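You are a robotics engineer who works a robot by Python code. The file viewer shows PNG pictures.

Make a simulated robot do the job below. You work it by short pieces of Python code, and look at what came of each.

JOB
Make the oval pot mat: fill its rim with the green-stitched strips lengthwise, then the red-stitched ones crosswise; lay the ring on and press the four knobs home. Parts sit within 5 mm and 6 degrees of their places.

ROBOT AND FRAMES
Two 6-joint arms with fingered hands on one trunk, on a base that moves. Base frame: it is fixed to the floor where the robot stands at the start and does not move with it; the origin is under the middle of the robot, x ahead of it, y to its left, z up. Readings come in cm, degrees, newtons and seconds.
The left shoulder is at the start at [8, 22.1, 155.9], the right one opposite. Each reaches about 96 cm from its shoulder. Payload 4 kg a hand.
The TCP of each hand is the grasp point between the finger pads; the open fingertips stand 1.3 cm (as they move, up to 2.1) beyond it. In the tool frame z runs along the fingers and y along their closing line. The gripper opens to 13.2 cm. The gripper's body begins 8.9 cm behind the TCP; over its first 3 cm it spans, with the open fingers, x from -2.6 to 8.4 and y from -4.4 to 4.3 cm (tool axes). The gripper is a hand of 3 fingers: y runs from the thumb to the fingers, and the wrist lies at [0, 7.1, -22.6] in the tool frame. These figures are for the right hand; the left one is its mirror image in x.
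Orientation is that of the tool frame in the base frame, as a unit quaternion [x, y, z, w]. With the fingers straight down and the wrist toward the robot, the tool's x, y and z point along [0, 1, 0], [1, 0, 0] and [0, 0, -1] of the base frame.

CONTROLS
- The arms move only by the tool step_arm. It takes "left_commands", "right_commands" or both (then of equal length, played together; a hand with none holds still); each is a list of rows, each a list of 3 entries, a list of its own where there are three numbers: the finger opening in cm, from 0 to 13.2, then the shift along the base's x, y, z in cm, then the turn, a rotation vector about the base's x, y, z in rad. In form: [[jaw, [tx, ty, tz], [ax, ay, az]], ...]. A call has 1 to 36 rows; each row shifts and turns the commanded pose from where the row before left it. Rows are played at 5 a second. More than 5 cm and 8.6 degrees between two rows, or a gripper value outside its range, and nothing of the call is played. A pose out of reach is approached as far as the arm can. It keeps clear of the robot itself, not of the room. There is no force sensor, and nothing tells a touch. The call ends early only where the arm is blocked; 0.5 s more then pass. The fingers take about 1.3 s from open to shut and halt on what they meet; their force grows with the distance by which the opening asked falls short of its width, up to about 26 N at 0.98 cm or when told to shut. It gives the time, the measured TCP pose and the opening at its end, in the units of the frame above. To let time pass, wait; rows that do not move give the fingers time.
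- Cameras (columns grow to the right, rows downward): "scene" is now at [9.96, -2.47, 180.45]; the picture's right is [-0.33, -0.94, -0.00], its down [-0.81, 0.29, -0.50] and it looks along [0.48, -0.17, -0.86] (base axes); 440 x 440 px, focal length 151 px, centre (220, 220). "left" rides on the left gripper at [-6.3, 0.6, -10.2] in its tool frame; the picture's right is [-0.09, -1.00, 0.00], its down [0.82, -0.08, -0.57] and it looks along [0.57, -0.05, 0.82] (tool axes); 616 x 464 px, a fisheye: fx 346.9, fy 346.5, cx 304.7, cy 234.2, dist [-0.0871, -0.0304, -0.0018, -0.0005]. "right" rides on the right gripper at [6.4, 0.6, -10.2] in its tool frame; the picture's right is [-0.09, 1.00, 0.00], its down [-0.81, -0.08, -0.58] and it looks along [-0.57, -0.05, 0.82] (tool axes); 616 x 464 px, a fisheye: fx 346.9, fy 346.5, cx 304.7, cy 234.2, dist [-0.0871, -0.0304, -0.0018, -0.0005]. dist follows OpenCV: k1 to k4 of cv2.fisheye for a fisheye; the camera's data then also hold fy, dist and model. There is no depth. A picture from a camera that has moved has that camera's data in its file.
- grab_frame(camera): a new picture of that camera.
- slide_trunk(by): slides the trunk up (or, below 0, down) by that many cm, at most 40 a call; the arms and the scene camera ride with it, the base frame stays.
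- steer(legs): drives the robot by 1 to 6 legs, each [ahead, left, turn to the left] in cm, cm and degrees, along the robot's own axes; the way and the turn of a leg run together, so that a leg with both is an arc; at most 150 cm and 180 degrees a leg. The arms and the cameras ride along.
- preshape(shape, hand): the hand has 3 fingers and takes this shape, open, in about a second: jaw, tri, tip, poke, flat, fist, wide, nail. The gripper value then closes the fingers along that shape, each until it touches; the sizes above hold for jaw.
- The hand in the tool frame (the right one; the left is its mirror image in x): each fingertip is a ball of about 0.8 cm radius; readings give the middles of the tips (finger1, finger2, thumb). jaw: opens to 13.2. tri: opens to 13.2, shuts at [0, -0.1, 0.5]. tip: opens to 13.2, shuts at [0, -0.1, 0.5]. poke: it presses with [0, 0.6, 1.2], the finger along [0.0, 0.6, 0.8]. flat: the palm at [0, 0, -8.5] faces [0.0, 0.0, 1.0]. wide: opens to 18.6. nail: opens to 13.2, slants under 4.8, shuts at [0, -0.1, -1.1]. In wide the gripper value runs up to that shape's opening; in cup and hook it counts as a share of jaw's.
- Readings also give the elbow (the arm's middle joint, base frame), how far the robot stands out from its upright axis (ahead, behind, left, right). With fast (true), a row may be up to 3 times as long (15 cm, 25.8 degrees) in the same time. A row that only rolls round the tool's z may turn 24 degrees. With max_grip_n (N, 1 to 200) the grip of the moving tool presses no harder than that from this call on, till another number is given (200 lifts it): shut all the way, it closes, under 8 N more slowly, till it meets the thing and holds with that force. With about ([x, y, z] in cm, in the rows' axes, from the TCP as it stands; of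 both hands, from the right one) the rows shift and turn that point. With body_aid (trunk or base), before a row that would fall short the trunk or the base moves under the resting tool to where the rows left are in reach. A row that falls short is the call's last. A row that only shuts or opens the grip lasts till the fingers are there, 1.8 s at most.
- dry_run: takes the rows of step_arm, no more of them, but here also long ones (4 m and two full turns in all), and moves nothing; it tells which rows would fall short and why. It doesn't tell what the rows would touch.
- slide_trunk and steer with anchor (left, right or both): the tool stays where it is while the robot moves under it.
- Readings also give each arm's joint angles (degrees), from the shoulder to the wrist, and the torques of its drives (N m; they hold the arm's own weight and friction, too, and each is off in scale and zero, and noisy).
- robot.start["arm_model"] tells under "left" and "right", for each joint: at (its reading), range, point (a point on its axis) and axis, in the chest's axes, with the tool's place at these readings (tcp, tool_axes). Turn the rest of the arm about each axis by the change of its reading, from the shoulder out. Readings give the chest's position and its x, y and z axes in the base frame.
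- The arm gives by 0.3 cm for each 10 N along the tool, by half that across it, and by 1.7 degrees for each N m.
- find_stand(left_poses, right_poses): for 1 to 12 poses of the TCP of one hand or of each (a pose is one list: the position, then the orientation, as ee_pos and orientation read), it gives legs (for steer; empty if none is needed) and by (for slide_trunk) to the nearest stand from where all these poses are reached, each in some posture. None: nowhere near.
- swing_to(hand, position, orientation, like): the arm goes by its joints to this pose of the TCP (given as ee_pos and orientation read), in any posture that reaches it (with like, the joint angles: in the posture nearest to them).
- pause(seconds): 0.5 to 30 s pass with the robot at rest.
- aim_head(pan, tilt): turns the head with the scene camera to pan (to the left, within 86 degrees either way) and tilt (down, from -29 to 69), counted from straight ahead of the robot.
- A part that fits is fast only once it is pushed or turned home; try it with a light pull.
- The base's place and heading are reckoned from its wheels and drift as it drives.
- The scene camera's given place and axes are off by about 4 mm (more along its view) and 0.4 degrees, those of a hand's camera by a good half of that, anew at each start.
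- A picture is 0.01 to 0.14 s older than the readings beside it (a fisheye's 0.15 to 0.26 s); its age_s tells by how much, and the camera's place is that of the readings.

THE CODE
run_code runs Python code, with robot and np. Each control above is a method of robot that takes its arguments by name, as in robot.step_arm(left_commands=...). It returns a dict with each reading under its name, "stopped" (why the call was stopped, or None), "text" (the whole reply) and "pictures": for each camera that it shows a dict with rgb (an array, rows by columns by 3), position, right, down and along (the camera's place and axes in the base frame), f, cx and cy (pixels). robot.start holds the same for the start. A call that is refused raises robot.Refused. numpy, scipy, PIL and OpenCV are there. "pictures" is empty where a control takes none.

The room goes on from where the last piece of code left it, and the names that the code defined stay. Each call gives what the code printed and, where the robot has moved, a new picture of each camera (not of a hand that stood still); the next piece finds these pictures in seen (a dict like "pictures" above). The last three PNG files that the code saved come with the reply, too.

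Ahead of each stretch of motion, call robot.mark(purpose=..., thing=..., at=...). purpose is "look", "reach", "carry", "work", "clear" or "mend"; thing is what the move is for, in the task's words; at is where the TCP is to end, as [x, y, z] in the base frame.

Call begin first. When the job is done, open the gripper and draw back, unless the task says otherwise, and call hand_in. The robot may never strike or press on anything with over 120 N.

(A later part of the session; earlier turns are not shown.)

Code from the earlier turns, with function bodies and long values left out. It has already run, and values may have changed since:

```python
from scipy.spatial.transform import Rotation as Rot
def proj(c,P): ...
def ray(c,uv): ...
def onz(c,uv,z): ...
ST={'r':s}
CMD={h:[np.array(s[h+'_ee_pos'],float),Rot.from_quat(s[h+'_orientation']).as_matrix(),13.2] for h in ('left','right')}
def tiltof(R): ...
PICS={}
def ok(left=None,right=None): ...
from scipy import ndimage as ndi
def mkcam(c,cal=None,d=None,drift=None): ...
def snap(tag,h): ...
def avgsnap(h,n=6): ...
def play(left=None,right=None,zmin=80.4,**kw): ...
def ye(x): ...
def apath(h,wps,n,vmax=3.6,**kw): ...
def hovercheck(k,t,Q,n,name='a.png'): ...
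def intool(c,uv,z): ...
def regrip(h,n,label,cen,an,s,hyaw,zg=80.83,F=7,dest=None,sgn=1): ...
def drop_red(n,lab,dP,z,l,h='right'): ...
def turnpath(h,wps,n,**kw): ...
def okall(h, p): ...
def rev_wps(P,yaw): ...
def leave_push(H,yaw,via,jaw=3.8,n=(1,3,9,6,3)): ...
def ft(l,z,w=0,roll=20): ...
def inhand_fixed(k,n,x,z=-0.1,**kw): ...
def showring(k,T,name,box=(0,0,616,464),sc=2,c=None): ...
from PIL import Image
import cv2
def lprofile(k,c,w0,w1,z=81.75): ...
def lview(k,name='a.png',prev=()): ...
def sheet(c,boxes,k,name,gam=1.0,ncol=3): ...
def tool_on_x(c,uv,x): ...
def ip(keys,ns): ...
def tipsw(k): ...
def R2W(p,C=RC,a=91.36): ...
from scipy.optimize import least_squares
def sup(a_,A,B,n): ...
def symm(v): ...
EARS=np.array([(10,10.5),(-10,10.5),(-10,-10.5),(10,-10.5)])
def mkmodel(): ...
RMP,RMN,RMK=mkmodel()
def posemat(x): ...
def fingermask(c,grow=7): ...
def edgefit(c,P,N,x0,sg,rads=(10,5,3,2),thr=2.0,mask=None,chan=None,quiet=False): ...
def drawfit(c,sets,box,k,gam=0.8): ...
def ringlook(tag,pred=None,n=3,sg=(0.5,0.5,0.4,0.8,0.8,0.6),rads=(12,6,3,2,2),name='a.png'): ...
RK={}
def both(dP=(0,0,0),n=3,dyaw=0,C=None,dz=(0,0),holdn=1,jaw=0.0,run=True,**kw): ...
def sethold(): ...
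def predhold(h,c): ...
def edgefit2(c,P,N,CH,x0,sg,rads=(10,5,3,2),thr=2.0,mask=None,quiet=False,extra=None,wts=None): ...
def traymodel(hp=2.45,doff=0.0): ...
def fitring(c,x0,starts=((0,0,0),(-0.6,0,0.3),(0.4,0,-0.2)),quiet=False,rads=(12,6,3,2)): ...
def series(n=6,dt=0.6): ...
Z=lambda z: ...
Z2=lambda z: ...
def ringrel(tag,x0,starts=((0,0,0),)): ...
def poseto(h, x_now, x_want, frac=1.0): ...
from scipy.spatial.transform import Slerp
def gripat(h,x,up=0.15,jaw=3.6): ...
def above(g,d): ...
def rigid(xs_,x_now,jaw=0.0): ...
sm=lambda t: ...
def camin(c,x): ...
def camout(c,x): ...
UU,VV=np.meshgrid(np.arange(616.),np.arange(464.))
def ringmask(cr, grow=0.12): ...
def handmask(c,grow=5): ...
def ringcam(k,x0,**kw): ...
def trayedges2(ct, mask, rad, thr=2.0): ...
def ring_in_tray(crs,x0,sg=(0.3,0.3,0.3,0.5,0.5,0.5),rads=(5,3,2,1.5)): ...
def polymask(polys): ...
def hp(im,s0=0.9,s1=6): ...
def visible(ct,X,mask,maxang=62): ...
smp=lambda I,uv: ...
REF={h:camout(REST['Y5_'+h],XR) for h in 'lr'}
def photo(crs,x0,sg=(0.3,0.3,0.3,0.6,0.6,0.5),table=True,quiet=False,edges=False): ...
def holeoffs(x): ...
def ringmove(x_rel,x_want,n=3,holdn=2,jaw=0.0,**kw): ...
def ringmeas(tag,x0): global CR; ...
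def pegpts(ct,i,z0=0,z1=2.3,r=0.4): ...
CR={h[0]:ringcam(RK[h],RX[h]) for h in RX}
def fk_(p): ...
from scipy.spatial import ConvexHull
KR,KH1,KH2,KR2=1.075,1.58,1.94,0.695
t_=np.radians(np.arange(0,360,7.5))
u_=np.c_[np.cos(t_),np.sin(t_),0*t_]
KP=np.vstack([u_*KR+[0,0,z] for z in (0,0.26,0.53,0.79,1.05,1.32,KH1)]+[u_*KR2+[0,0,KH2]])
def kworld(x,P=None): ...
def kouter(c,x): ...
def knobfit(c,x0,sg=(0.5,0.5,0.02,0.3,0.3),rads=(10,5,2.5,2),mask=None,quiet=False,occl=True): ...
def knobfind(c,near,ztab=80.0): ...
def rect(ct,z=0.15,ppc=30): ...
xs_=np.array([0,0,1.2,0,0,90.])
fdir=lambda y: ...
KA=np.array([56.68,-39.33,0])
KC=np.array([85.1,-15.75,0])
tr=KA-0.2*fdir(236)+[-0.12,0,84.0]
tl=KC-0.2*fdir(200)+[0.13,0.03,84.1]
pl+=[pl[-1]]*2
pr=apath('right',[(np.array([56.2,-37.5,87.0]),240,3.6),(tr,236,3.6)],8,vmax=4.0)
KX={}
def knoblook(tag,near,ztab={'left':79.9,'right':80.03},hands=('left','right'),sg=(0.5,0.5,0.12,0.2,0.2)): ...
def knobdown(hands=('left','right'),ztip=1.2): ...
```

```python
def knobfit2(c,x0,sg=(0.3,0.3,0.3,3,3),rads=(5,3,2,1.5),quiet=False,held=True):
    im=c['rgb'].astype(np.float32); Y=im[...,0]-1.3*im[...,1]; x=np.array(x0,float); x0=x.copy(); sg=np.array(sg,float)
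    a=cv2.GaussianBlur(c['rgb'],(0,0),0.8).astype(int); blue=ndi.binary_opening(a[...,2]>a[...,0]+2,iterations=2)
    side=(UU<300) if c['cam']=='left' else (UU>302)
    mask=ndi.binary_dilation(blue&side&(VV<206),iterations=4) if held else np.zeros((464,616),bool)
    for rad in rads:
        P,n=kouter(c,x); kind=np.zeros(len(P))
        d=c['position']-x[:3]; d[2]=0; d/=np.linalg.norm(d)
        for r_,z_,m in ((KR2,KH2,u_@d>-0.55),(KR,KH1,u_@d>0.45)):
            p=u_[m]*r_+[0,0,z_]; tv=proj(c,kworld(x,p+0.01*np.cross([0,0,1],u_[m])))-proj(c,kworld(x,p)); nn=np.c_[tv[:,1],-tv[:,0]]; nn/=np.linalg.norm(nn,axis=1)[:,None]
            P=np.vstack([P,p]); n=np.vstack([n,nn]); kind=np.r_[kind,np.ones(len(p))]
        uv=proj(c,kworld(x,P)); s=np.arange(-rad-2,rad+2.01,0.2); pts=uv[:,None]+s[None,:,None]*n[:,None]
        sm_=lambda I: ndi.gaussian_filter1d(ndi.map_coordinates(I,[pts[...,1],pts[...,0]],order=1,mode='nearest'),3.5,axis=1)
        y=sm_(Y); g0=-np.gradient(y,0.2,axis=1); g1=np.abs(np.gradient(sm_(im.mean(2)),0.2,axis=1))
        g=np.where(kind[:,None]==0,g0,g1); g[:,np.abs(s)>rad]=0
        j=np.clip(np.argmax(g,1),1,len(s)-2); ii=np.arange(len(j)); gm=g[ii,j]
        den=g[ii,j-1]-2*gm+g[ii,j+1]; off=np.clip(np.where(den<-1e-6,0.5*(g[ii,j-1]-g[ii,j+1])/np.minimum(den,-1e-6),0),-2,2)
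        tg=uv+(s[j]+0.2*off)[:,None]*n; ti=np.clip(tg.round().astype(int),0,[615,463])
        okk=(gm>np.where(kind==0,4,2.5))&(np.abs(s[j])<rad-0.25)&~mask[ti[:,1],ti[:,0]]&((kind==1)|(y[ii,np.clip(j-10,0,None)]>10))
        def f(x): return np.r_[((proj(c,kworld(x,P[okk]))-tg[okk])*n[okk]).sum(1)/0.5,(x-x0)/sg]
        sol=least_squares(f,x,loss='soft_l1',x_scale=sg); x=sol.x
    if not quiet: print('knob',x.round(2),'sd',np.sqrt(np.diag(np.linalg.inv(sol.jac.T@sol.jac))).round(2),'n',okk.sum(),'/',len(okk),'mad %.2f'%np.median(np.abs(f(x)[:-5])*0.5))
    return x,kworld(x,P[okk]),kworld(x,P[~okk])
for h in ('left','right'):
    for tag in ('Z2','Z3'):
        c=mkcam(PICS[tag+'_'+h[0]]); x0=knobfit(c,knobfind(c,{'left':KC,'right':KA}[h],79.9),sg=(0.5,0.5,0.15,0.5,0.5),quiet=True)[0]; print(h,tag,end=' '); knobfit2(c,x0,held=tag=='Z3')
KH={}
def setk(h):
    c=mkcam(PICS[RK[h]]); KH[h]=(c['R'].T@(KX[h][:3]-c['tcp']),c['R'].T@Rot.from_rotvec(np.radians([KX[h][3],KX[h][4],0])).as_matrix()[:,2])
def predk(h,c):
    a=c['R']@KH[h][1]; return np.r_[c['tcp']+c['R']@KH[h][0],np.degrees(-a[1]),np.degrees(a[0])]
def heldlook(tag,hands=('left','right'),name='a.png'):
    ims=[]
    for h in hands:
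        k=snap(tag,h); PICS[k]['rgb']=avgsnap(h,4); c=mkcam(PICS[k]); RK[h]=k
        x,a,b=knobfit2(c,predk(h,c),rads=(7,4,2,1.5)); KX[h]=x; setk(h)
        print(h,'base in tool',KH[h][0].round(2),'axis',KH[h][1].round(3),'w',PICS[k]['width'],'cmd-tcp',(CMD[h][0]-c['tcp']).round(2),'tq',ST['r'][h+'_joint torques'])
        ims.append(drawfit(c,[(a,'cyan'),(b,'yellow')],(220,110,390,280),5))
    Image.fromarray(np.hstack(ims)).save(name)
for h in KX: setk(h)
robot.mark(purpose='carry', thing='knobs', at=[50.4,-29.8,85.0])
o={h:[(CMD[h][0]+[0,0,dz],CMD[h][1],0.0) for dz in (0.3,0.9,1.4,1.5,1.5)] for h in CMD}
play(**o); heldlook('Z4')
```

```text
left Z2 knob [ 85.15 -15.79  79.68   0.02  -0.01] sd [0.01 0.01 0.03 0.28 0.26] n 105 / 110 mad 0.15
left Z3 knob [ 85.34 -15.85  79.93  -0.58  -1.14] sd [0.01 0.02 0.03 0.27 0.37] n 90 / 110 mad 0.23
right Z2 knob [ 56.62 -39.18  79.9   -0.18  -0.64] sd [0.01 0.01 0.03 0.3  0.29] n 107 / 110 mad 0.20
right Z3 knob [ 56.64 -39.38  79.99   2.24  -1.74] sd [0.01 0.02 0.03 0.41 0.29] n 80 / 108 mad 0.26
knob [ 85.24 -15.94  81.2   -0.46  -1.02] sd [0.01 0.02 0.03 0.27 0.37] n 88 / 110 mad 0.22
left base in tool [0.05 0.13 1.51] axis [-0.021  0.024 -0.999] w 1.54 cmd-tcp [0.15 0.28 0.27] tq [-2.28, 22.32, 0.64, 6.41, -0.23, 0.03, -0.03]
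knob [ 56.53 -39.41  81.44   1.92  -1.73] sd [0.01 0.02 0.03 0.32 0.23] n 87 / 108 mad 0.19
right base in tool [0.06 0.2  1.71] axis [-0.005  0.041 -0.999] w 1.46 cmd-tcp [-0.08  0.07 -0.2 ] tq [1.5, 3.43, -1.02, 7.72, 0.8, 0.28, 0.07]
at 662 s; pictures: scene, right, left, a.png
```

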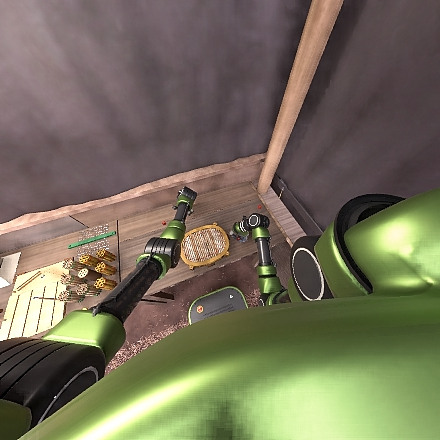

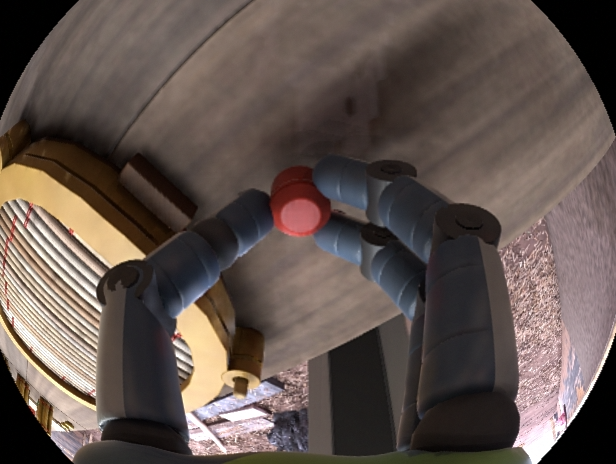

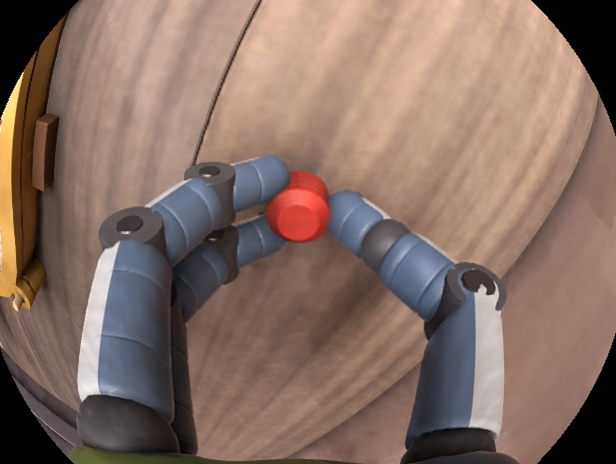

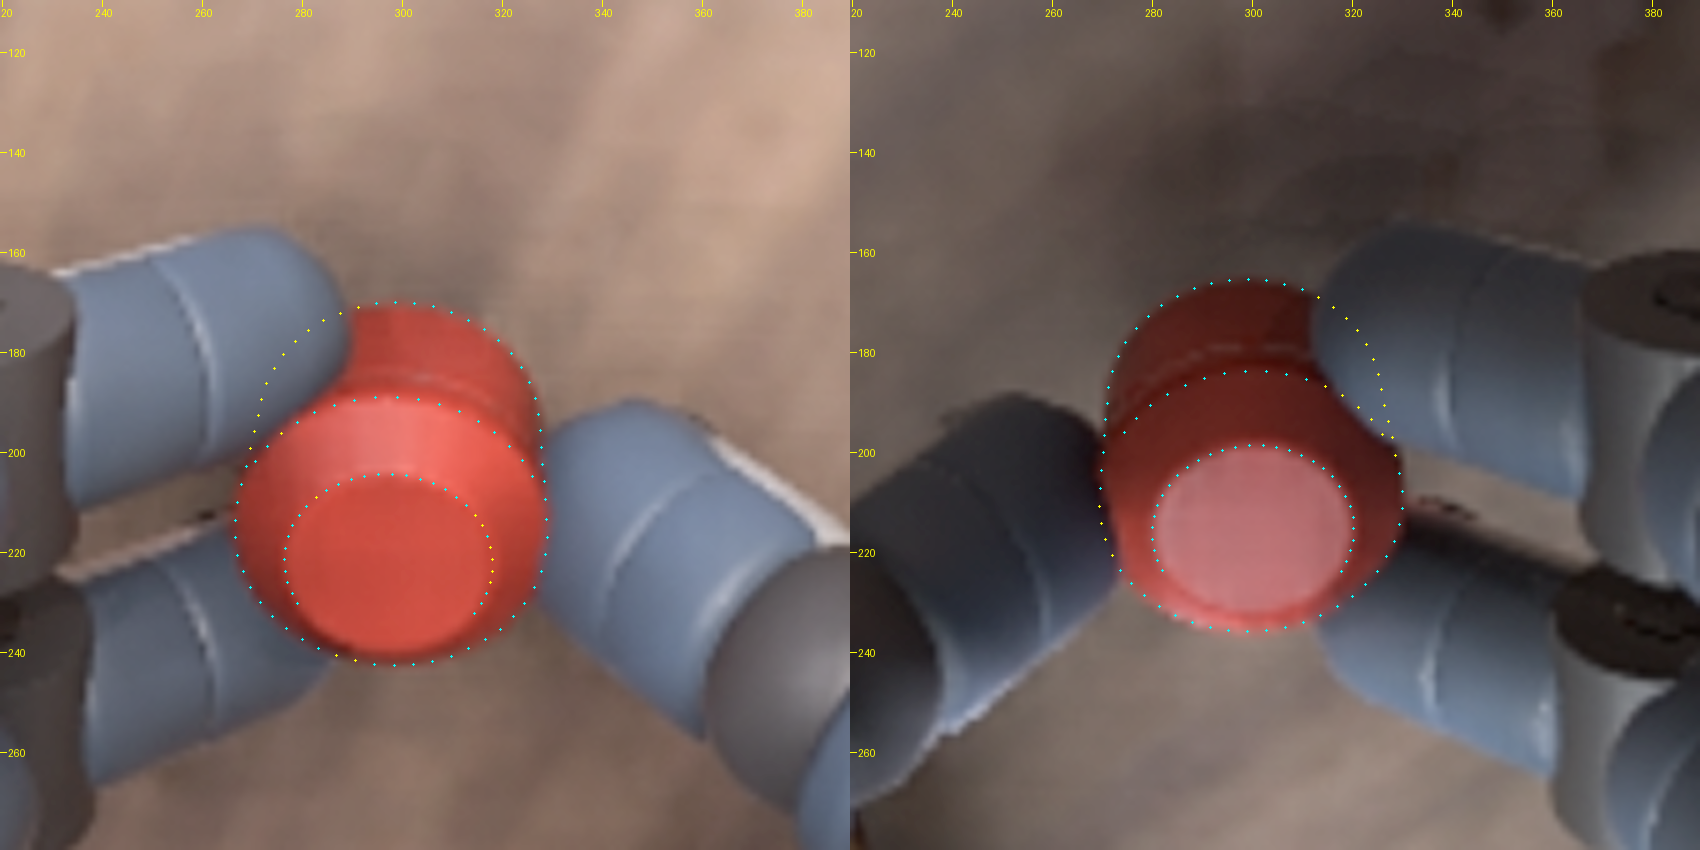

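```python
RSEAT=np.array([60.17,-19.10,83.23,0,0,91.42])
PEGW=[np.r_[R2W(e,RSEAT[:2],RSEAT[5]),84.32] for e in EARS]; print(np.round(PEGW,2))
def knobpose(h,base,dyaw=0):
    x=KX[h]; Q=Rot.from_rotvec([0,0,np.radians(dyaw)]).as_matrix()@Rot.from_rotvec(-np.radians([x[3],x[4],0])).as_matrix(); P,R,j=CMD[h]
    return (np.array(base)+Q@(P-x[:3]),Q@R,0.0)
PEG={'left':0,'right':2}
def carryk(hands=('left','right'),zb=87.0,n=None):
    o={}
    for h in hands:
        tg=knobpose(h,np.r_[PEGW[PEG[h]][:2],zb]); P,R,j=CMD[h]; d=tg[0]-P; L=np.linalg.norm(d[:2]); m=max(8,int(np.ceil(L/2.6))+3) if n is None else n
        sl=Slerp([0,1],Rot.from_matrix([R,tg[1]])); ps=[]
        for i in range(1,m+1):
            t=i/m; u=sm((t-0.12)/0.88); ps.append((np.r_[P[:2]+u*d[:2],P[2]+d[2]*sm(t/0.5)],sl(u).as_matrix(),0.0))
        o[h]=ps+[ps[-1]]*2
    return o
o=carryk()
print(np.array([p[0] for p in o['right']]).round(1).T)
if ok(**o):
    play(**o); heldlook('Z5')
    Image.fromarray(np.hstack([PICS['Z5_l']['rgb'],PICS['Z5_r']['rgb']])).resize((1848,696),Image.LANCZOS).save('b.png')
```

```text
[[ 69.91  -8.36  84.32]
 [ 49.91  -8.85  84.32]
 [ 50.43 -29.84  84.32]
 [ 70.43 -29.35  84.32]]
[[ 56.5  56.1  55.3  54.1  52.8  51.6  50.8  50.4  50.4  50.4]
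 [-39.1 -38.6 -37.2 -35.3 -33.3 -31.4 -30.1 -29.5 -29.5 -29.5]
 [ 83.8  85.7  87.6  88.5  88.5  88.5  88.5  88.5  88.5  88.5]]
knob [69.95 -8.08 87.15 -0.03 -0.54] sd [0.01 0.02 0.03 0.27 0.38] n 89 / 110 mad 0.25
left base in tool [0.05 0.12 1.5 ] axis [-0.021  0.028 -0.999] w 1.54 cmd-tcp [ 0.13 -0.    0.13] tq [-1.62, 13.19, 0.7, 6.83, -0.32, 0.21, -0.11]
knob [ 50.59 -29.76  86.94   0.58  -0.42] sd [0.01 0.01 0.03 0.33 0.26] n 79 / 110 mad 0.19
right base in tool [0.06 0.18 1.72] axis [-0.005  0.05  -0.999] w 1.46 cmd-tcp [-0.24  0.   -0.16] tq [1.34, 0.43, -1.06, 7.74, 0.66, 0.47, 0.01]
at 664 s; pictures: scene, right, left, a.png, b.png
```

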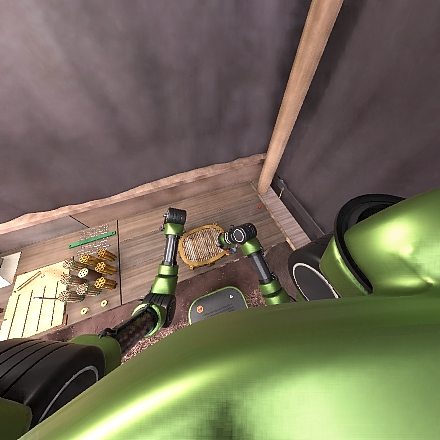

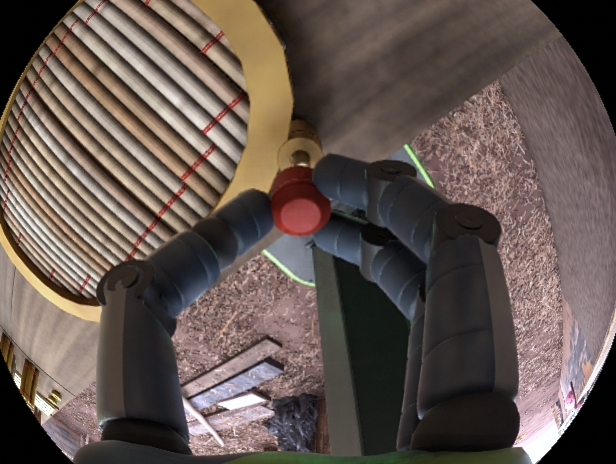

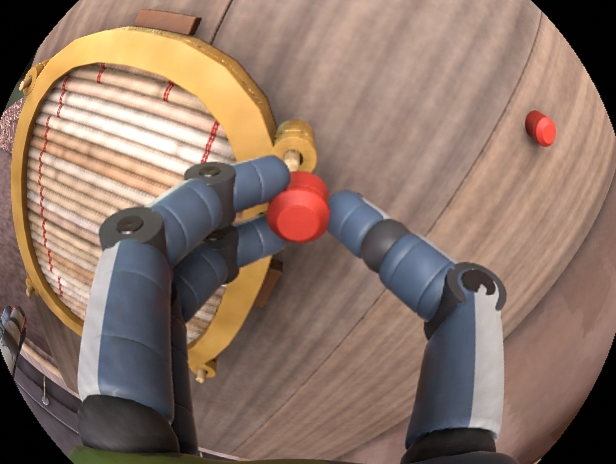

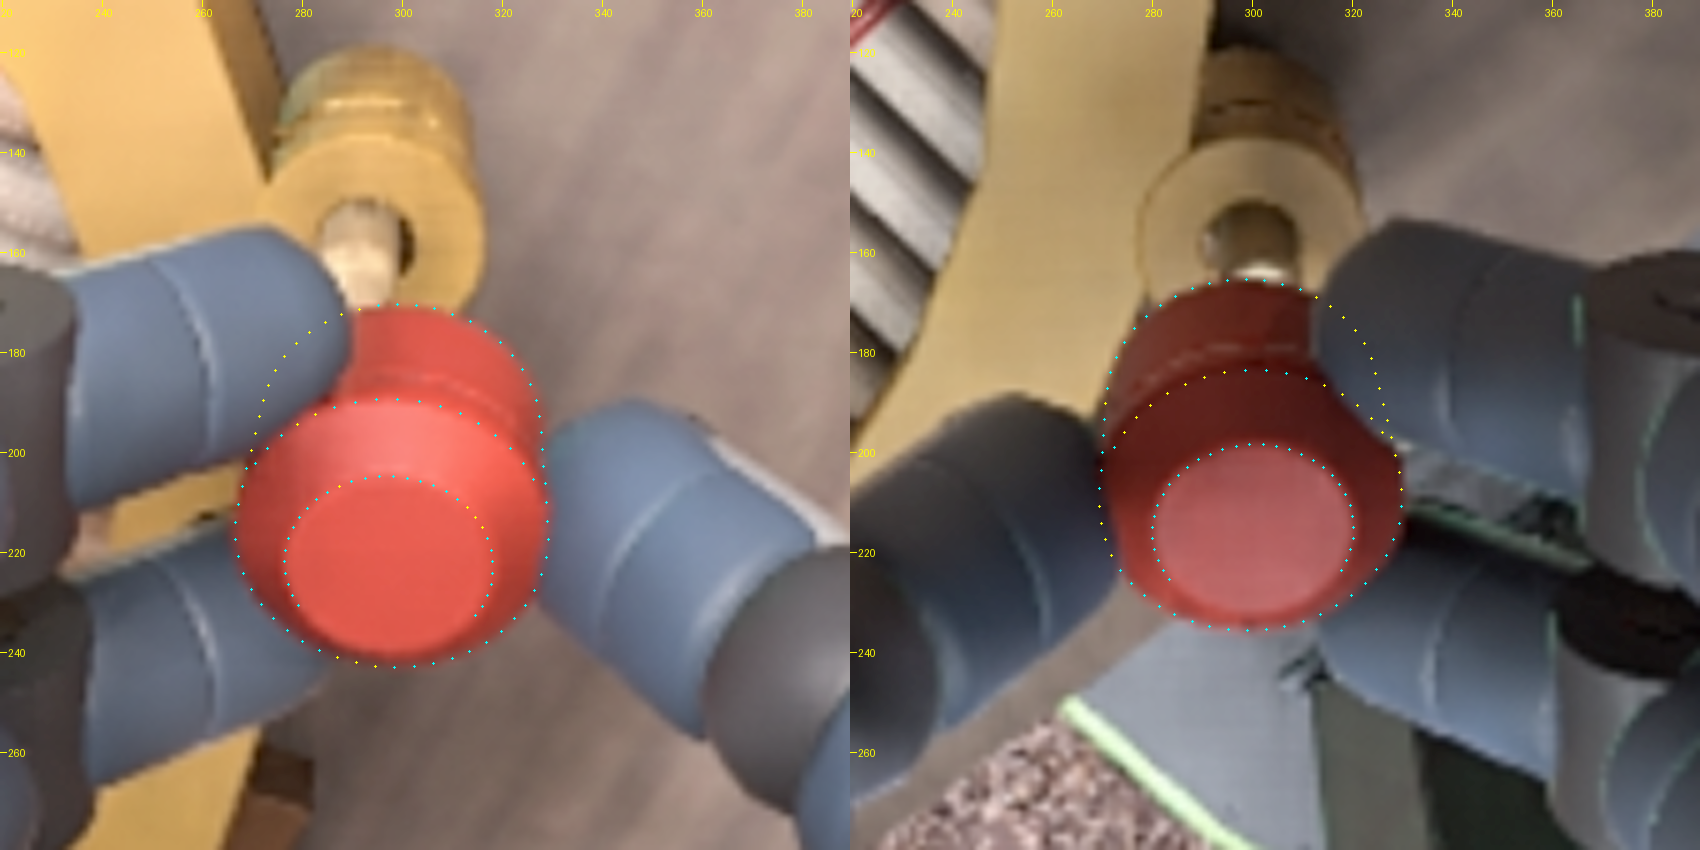

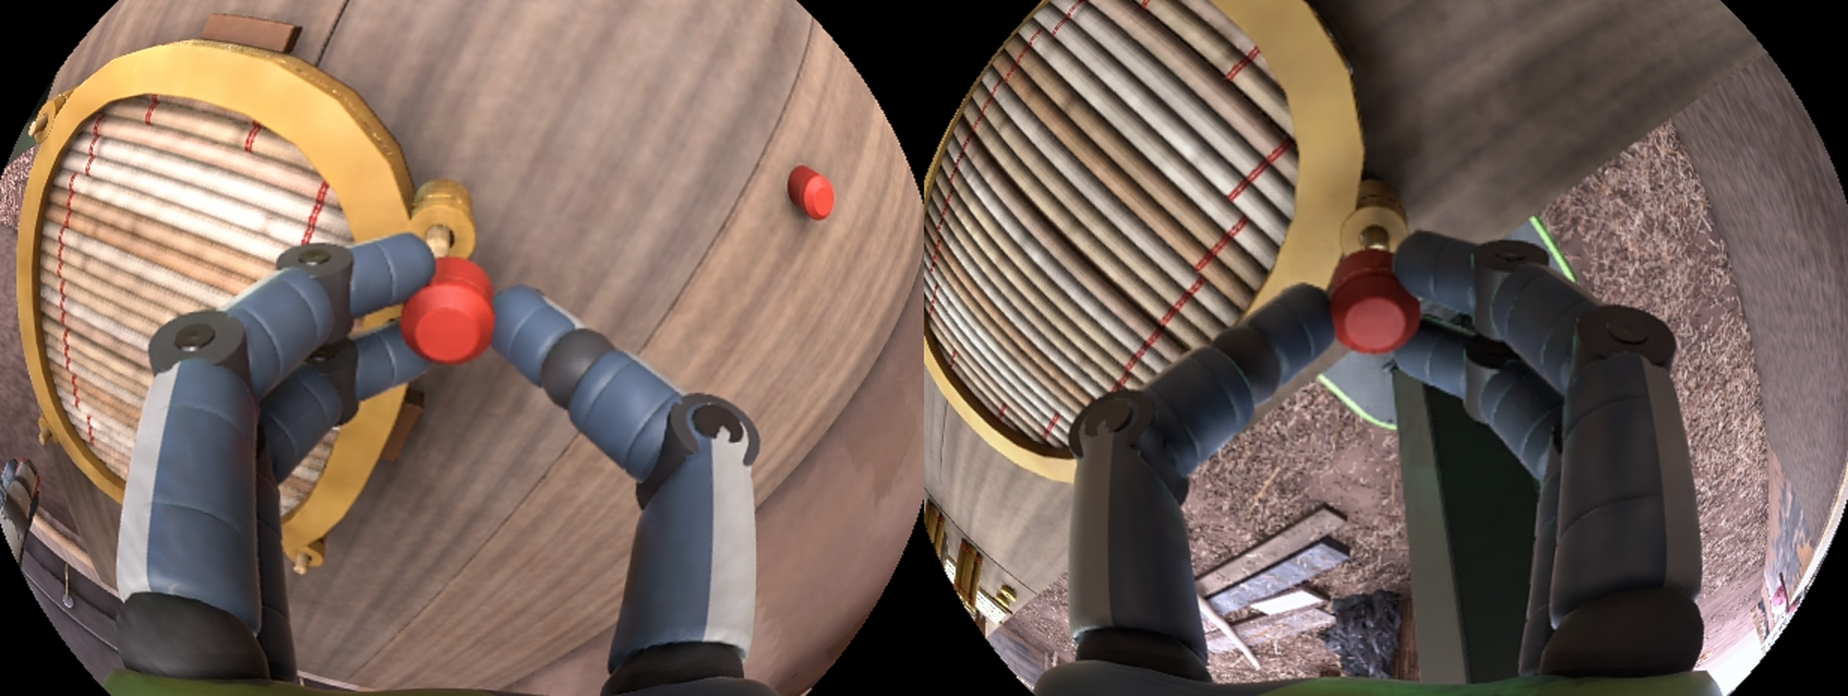

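```python
def redmask(c):
    a=c['rgb'].astype(np.float32); m=ndi.binary_opening(a[...,0]>1.75*a[...,1]+5,iterations=3); return ndi.binary_dilation(m,iterations=4)
def seatcam(k,x0=None):
    c=mkcam(PICS[k]); m=handmask(c,4)|redmask(c)|HM2[k[-1]]
    x,inf=edgefit(c,RMP[RMK<6],RMN[RMK<6],RSEAT if x0 is None else x0,(0.4,0.4,0.3,0.5,0.5,0.6),rads=(10,5,3,2,1.5),mask=m,quiet=True)
    cr=camin(c,x); cr['x']=x; cr['n']=(inf['ok'].sum(),round(float(np.median(np.abs(inf['r']))),2)); cr['pts']=RMP[RMK<6][inf['ok']]; return cr
HM2={'l':polymask([[(92,225),(175,160),(235,160),(235,300),(195,330),(205,464),(70,464)]]),'r':polymask([[(92,275),(150,240),(185,335),(200,464),(75,464)]])}
SC={k:seatcam(k) for k in ('Z1_l','Z1_r','Z5_l','Z5_r')}
for k,cr in SC.items(): print(k,cr['x'].round(2),cr['n'])
ims=[]
for k,i in (('Z1_l',0),('Z5_l',0),('Z1_r',2),('Z5_r',2)):
    cr=SC[k]; e=np.r_[EARS[i],0]; u,v=proj(cr,e+[0,0,0.4]).round().astype(int)
    ims.append(drawfit(cr,[(e+0.4*u_[::2]+[0,0,1.1],'red'),(e+0.49*u_[::2],'cyan'),(e+1.18*u_[::2],'cyan')],(u-28,v-28,u+28,v+28),14))
Image.fromarray(np.vstack([np.hstack(ims[:2]),np.hstack(ims[2:])])).save('a.png')
```

```text
Z1_l [ 60.17 -19.11  83.2   -0.23  -0.1   91.46] (np.int64(238), 0.15)
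Z1_r [ 60.16 -19.08  83.26   0.07   0.09  91.36] (np.int64(336), 0.11)
Z5_l [ 59.85 -19.08  83.12  -0.03   0.13  91.52] (np.int64(474), 0.14)
Z5_r [ 60.08 -19.02  83.16   0.34   0.12  91.22] (np.int64(198), 0.1)
at 664 s; pictures: a.png
```

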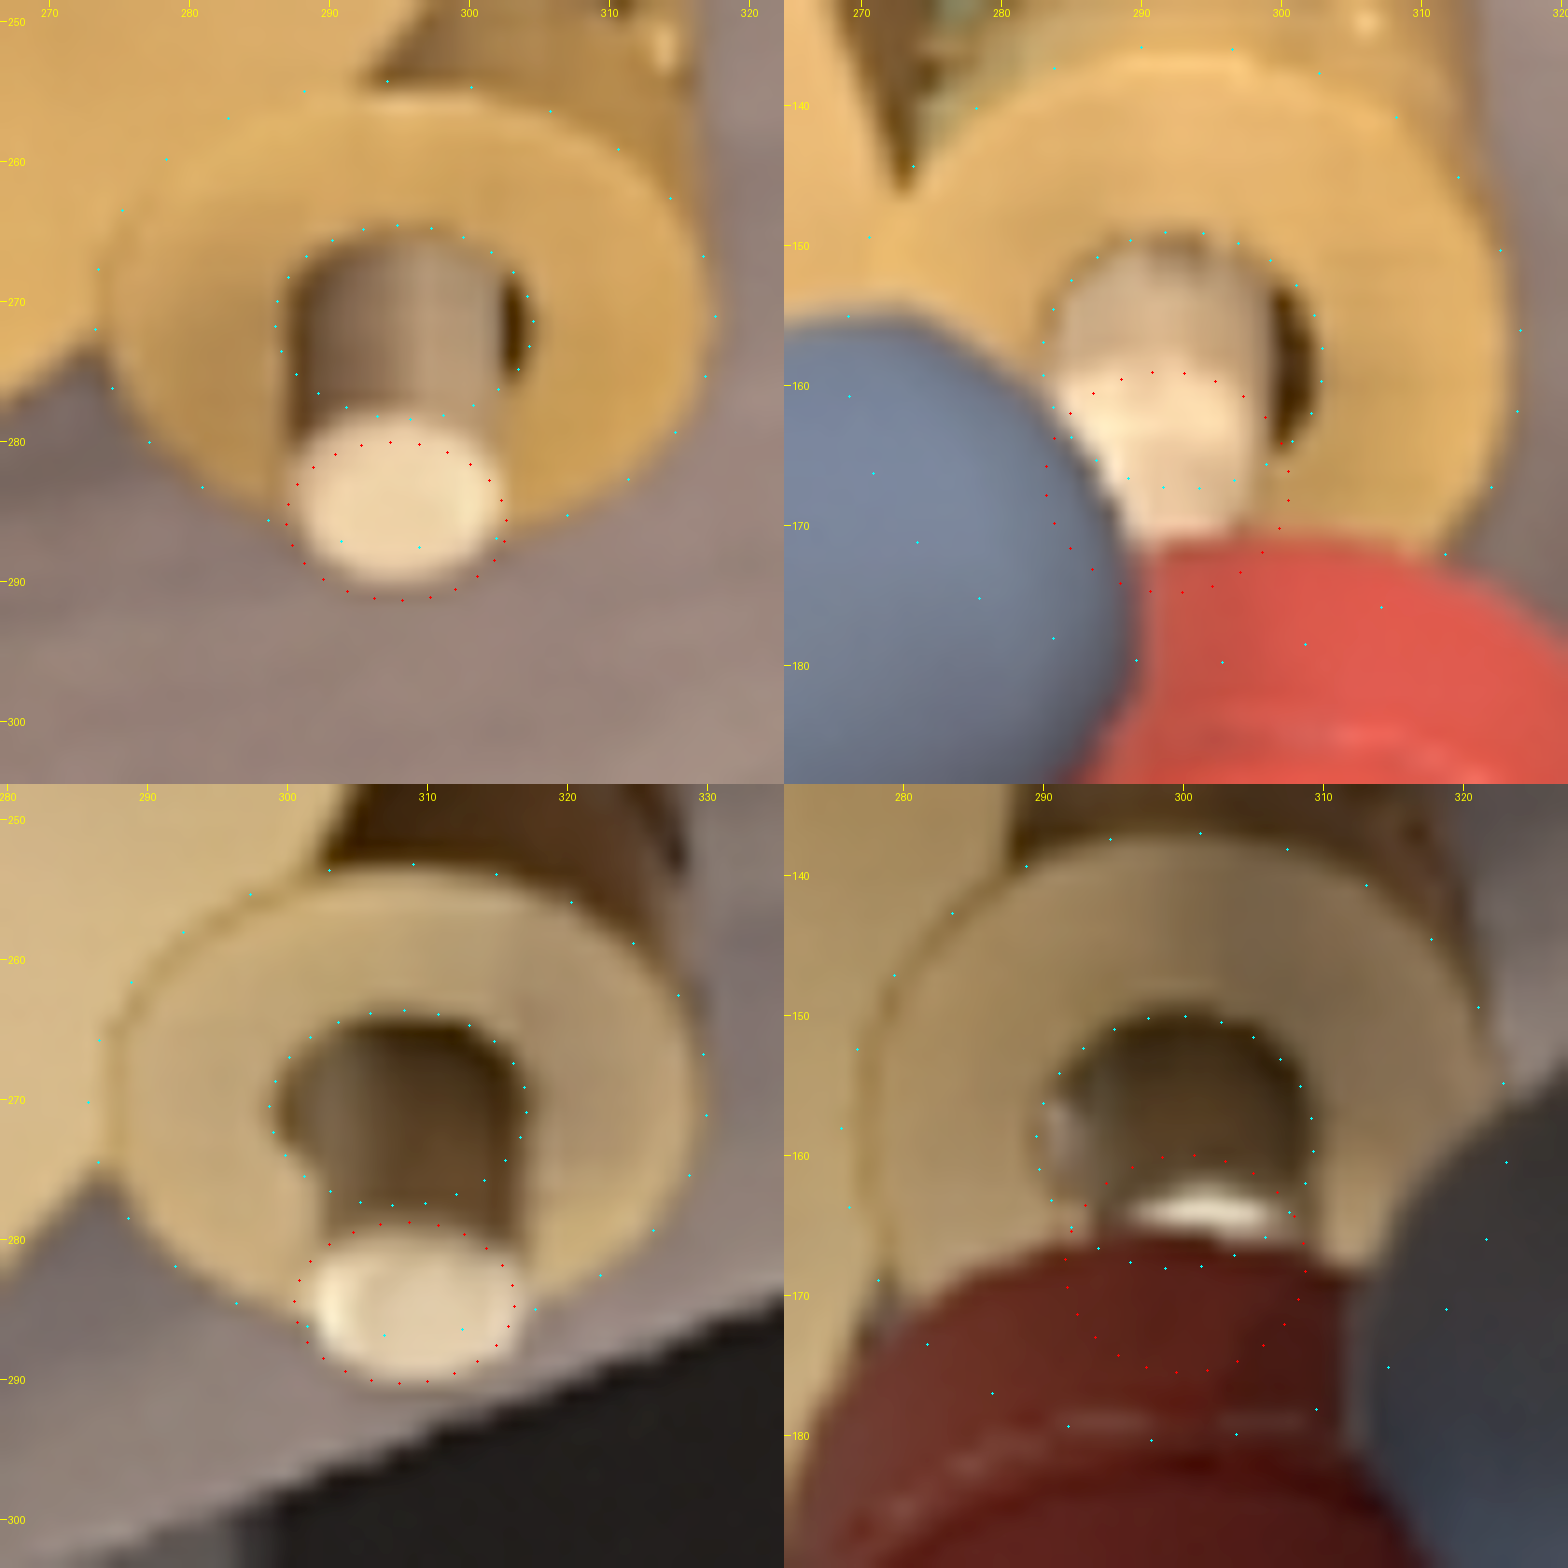

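```python
def tri_(obs):
    A=np.zeros((3,3)); b=np.zeros(3)
    for c,uv in obs:
        d=ray(c,np.array(uv,float)); d=d/np.linalg.norm(d); M=np.eye(3)-np.outer(d,d); A+=M; b+=M@c['position']
    return np.linalg.solve(A,b)
for i,obs in ((0,[('Z1_l',(294.6,284.0)),('Z5_l',(291.0,165.3))]),(2,[('Z1_r',(309.5,284.8)),('Z5_r',(301.3,169.7))])):
    print(i,(tri_([(SC[k],uv) for k,uv in obs])-np.r_[EARS[i],0]).round(3),[(onz(SC[k],np.array(uv),1.07)[:2]-EARS[i]).round(3) for k,uv in obs])
```

```text
0 [-0.06   0.017  1.018] [array([-0.1 ,  0.02]), array([-0.068,  0.052])]
2 [-0.17   0.044  0.933] [array([-0.061, -0.033]), array([-0.116,  0.03 ])]
at 664 s; pictures: none, as the robot has not moved
```

```python
POFF=np.array([-0.085,0.01,1.04]); KE={}; SX={}
def kerr(h,quiet=False):
    cr=seatcam(RK[h],SX.get(h)); SX[h]=cr['x']; x=cr['x']; Q=posemat(x); peg=x[:3]+Q@(np.r_[EARS[PEG[h]],0]+POFF)
    e=KX[h][:3]-peg; ax=Rot.from_rotvec(np.radians([KX[h][3],KX[h][4],0])).as_matrix()[:,2]; tl=np.degrees(np.cross(Q[:,2],ax))[:2]
    e=Rot.from_rotvec([0,0,np.radians(x[5]-90)]).as_matrix()@(Q.T@e)
    KE[h]=(e,tl)
    if not quiet: print(h,'ring',x.round(2),cr['n'],'-> knob base - peg top',e.round(3),'tilt',tl.round(1))
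    return e,tl
def kmove(zw,hands=('left','right'),n=3,holdn=3,gain=1.0,tiltgain=0.7,xyfirst=False):
    o={}
    for h in hands:
        e,tl=KE[h]; z=zw[h] if isinstance(zw,dict) else zw; P,R,j=CMD[h]; Q=Rot.from_rotvec(-np.radians(np.r_[tl,0])*tiltgain).as_matrix(); b=KX[h][:3]
        d=np.r_[-gain*e[:2],z-e[2]]; tg=b+d+Q@(P-b); sl=Slerp([0,1],Rot.from_matrix([R,Q@R])); ps=[]
        for i in range(1,n+1):
            u=sm(i/n); w=sm(i/n*2) if xyfirst else u; ps.append((P+(tg-P)*np.array([w,w,u]),sl(w).as_matrix(),j))
        o[h]=ps+[ps[-1]]*holdn
    return o
for h in PEG: kerr(h)
play(**kmove(0.35,n=4))
heldlook('Z6')
for h in PEG: kerr(h)
```

```text
left ring [ 59.85 -19.08  83.12  -0.03   0.13  91.52] (np.int64(474), 0.14) -> knob base - peg top [0.456 0.227 3.021] tilt [ 0.  -0.7]
right ring [ 60.08 -19.02  83.16   0.34   0.12  91.22] (np.int64(198), 0.1) -> knob base - peg top [ 0.365 -0.012  2.786] tilt [ 0.2 -0.5]
knob [69.53 -8.35 84.52  0.49  1.74] sd [0.01 0.01 0.03 0.26 0.34] n 91 / 110 mad 0.21
left base in tool [0.05 0.1  1.53] axis [-0.005  0.    -1.   ] w 1.45 cmd-tcp [0.11 0.06 0.05] tq [-1.31, 12.67, 0.72, 6.36, -0.29, 0.12, 0.0]
knob [ 50.18 -29.73  84.43   0.13   0.58] sd [0.01 0.01 0.03 0.32 0.25] n 84 / 110 mad 0.18
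right base in tool [0.06 0.19 1.72] axis [-0.003  0.046 -0.999] w 1.46 cmd-tcp [-0.21 -0.03 -0.08] tq [1.42, 0.66, -1.08, 7.48, 0.66, 0.42, 0.05]
left ring [ 59.97 -19.18  83.15  -0.11  -0.1   91.61] (np.int64(435), 0.16) -> knob base - peg top [-0.051  0.043  0.341] tilt [0.6 1.8]
right ring [ 60.07 -18.98  83.09   0.34   0.45  91.45] (np.int64(163), 0.11) -> knob base - peg top [-0.083  0.001  0.283] tilt [-0.2  0.1]
at 666 s; pictures: scene, right, left, a.png
```

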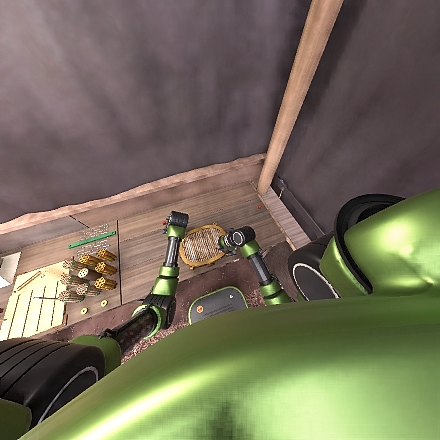

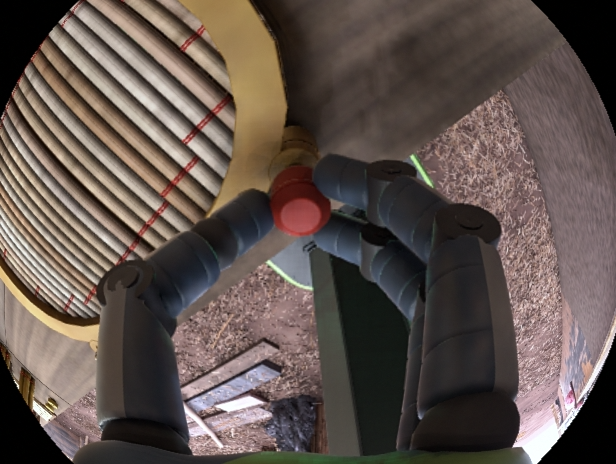

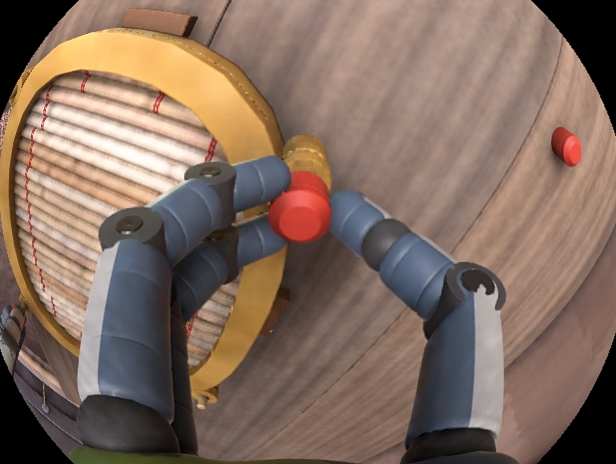

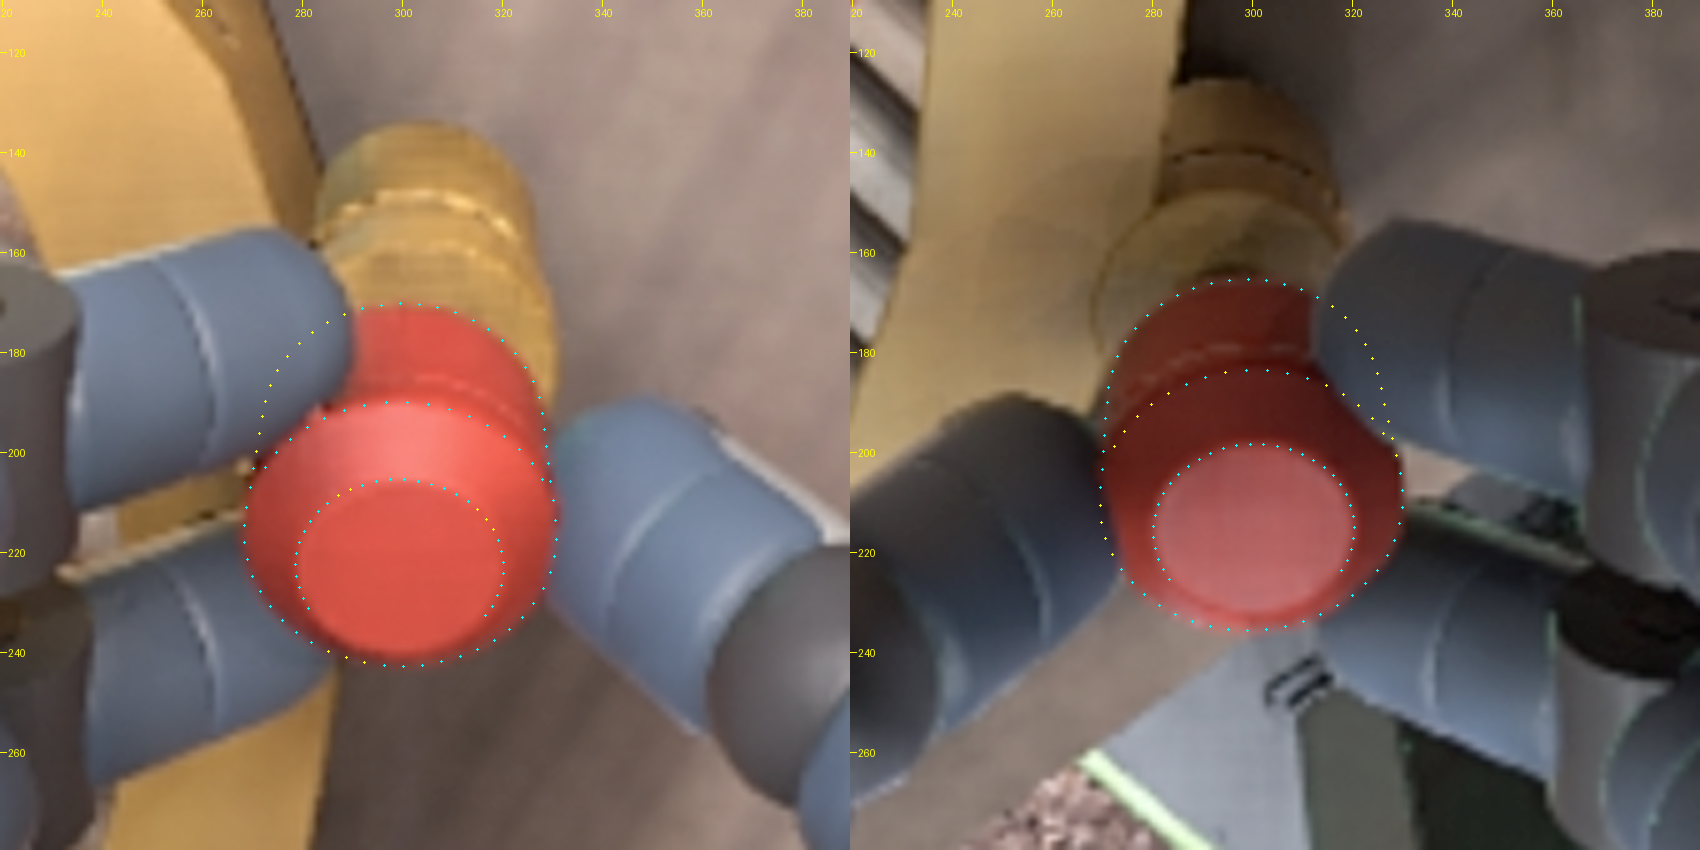

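```python
robot.mark(purpose='work', thing='knobs', at=[50.3,-29.7,84.9])
play(**kmove(-0.4,n=5,holdn=2,xyfirst=True))
heldlook('Z7')
for h in PEG: kerr(h)
```

```text
knob [69.52 -8.4  83.69  0.35  0.66] sd [0.01 0.02 0.03 0.26 0.34] n 92 / 110 mad 0.23
left base in tool [0.05 0.1  1.53] axis [-0.001  0.001 -1.   ] w 1.45 cmd-tcp [0.16 0.07 0.14] tq [-1.51, 11.5, 0.03, 6.09, -0.3, 0.29, 0.06]
knob [ 50.23 -29.78  83.85  -1.55   0.2 ] sd [0.01 0.01 0.03 0.32 0.24] n 89 / 110 mad 0.18
right base in tool [0.07 0.19 1.72] axis [-0.025  0.025 -0.999] w 1.51 cmd-tcp [-0.16  0.01 -0.18] tq [1.01, -0.24, -0.98, 7.41, 0.62, 0.57, 0.01]
left ring [ 59.89 -19.12  83.08  -0.06   0.01  91.69] (np.int64(379), 0.17) -> knob base - peg top [ 0.026 -0.077 -0.411] tilt [0.4 0.7]
right ring [ 59.97 -19.    83.13   0.24   0.4   91.42] (np.int64(150), 0.13) -> knob base - peg top [ 0.077 -0.04  -0.344] tilt [-1.8 -0.2]
at 668 s; pictures: scene, right, left, a.png
```

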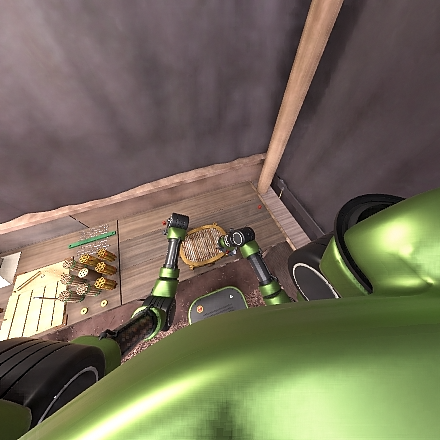

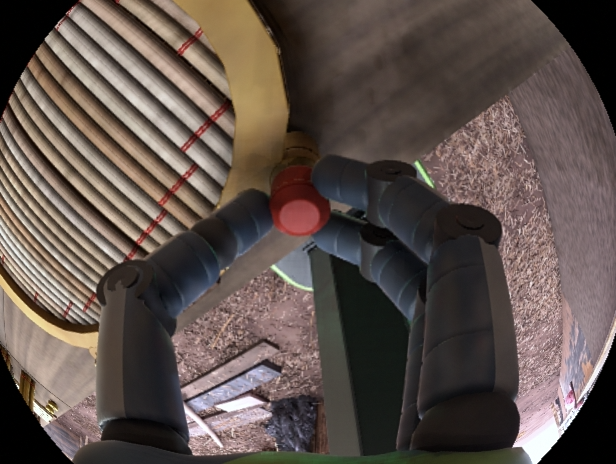

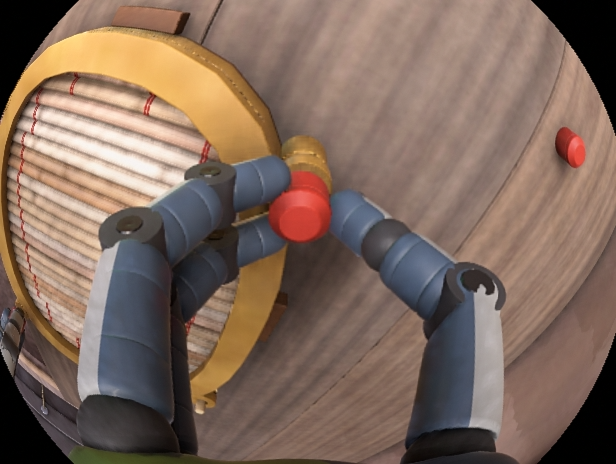

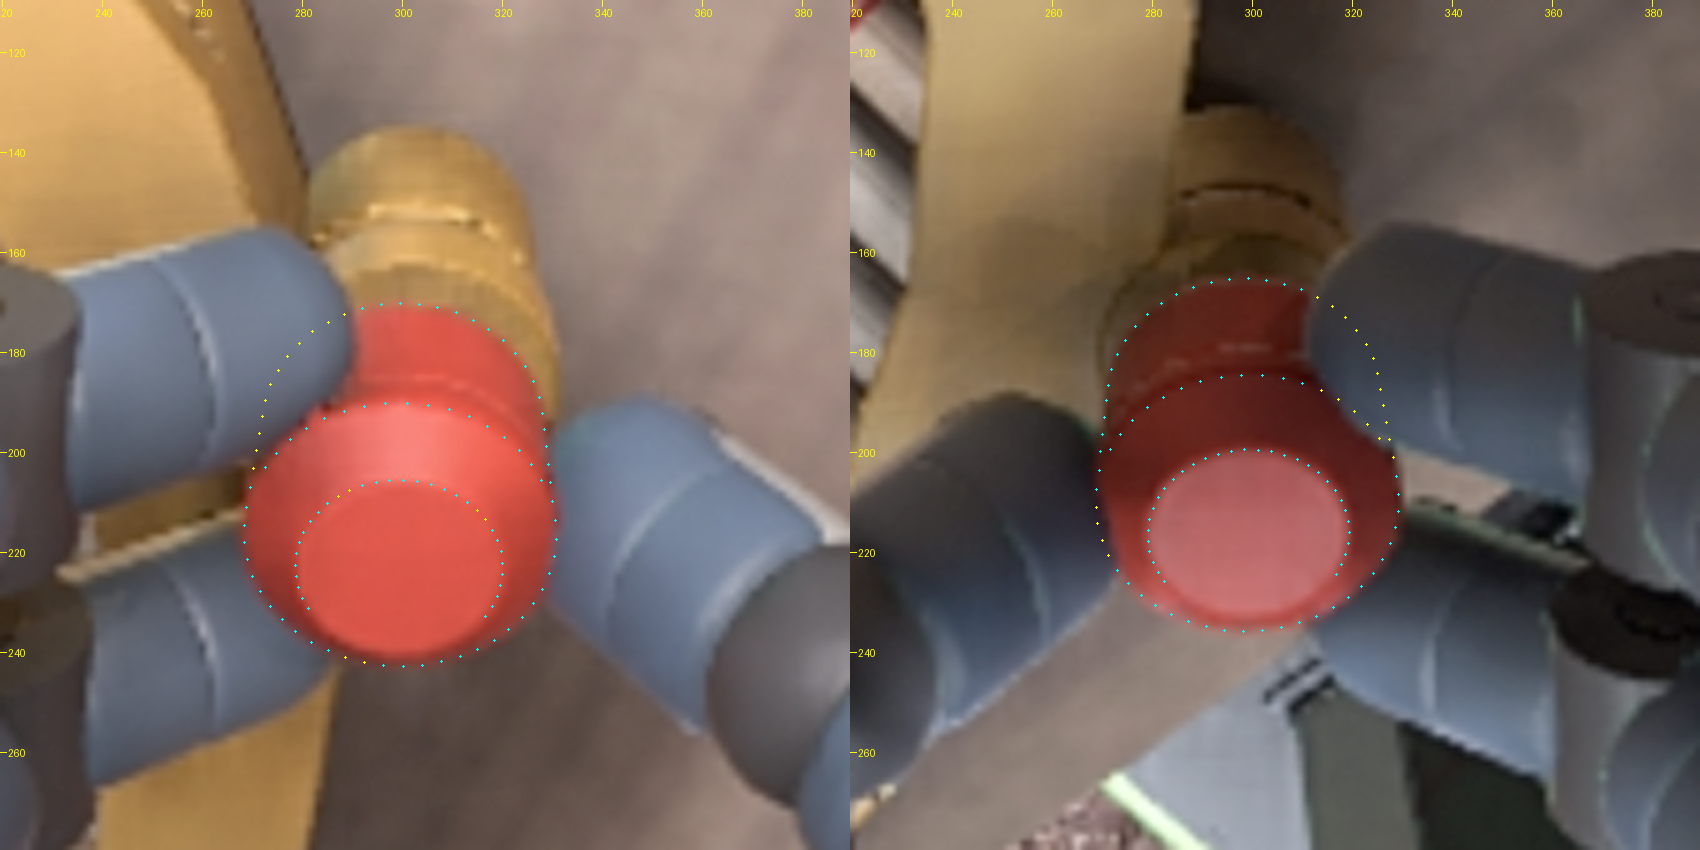

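```python
play(**kmove(-1.3,n=5,holdn=2,gain=0.5,tiltgain=0.3),max_grip_n=18)
heldlook('Z8')
for h in PEG: kerr(h)
```

```text
knob [69.67 -8.38 83.25  0.67 -0.04] sd [0.01 0.02 0.03 0.29 0.39] n 89 / 110 mad 0.29
left base in tool [0.06 0.09 1.44] axis [ 0.003  0.014 -1.   ] w 1.44 cmd-tcp [ 0.01  0.07 -0.21] tq [-3.08, 10.02, 0.48, 3.83, 0.58, -0.14, 0.17]
knob [ 50.16 -29.8   83.08  -0.25  -0.1 ] sd [0.01 0.02 0.03 0.36 0.26] n 86 / 110 mad 0.20
right base in tool [0.1  0.22 1.62] axis [-0.019  0.038 -0.999] w 1.46 cmd-tcp [-0.12  0.02 -0.27] tq [1.28, -0.22, -1.08, 5.06, 0.87, 0.34, 0.05]
left ring [ 60.07 -19.13  83.2   -0.17  -0.01  91.6 ] (np.int64(345), 0.16) -> knob base - peg top [-0.008 -0.031 -0.968] tilt [ 0.8 -0. ]
right ring [ 59.98 -19.05  83.08   0.09   0.34  91.56] (np.int64(166), 0.12) -> knob base - peg top [-0.031  0.011 -1.083] tilt [-0.3 -0.4]
at 669 s; pictures: scene, right, left, a.png
```

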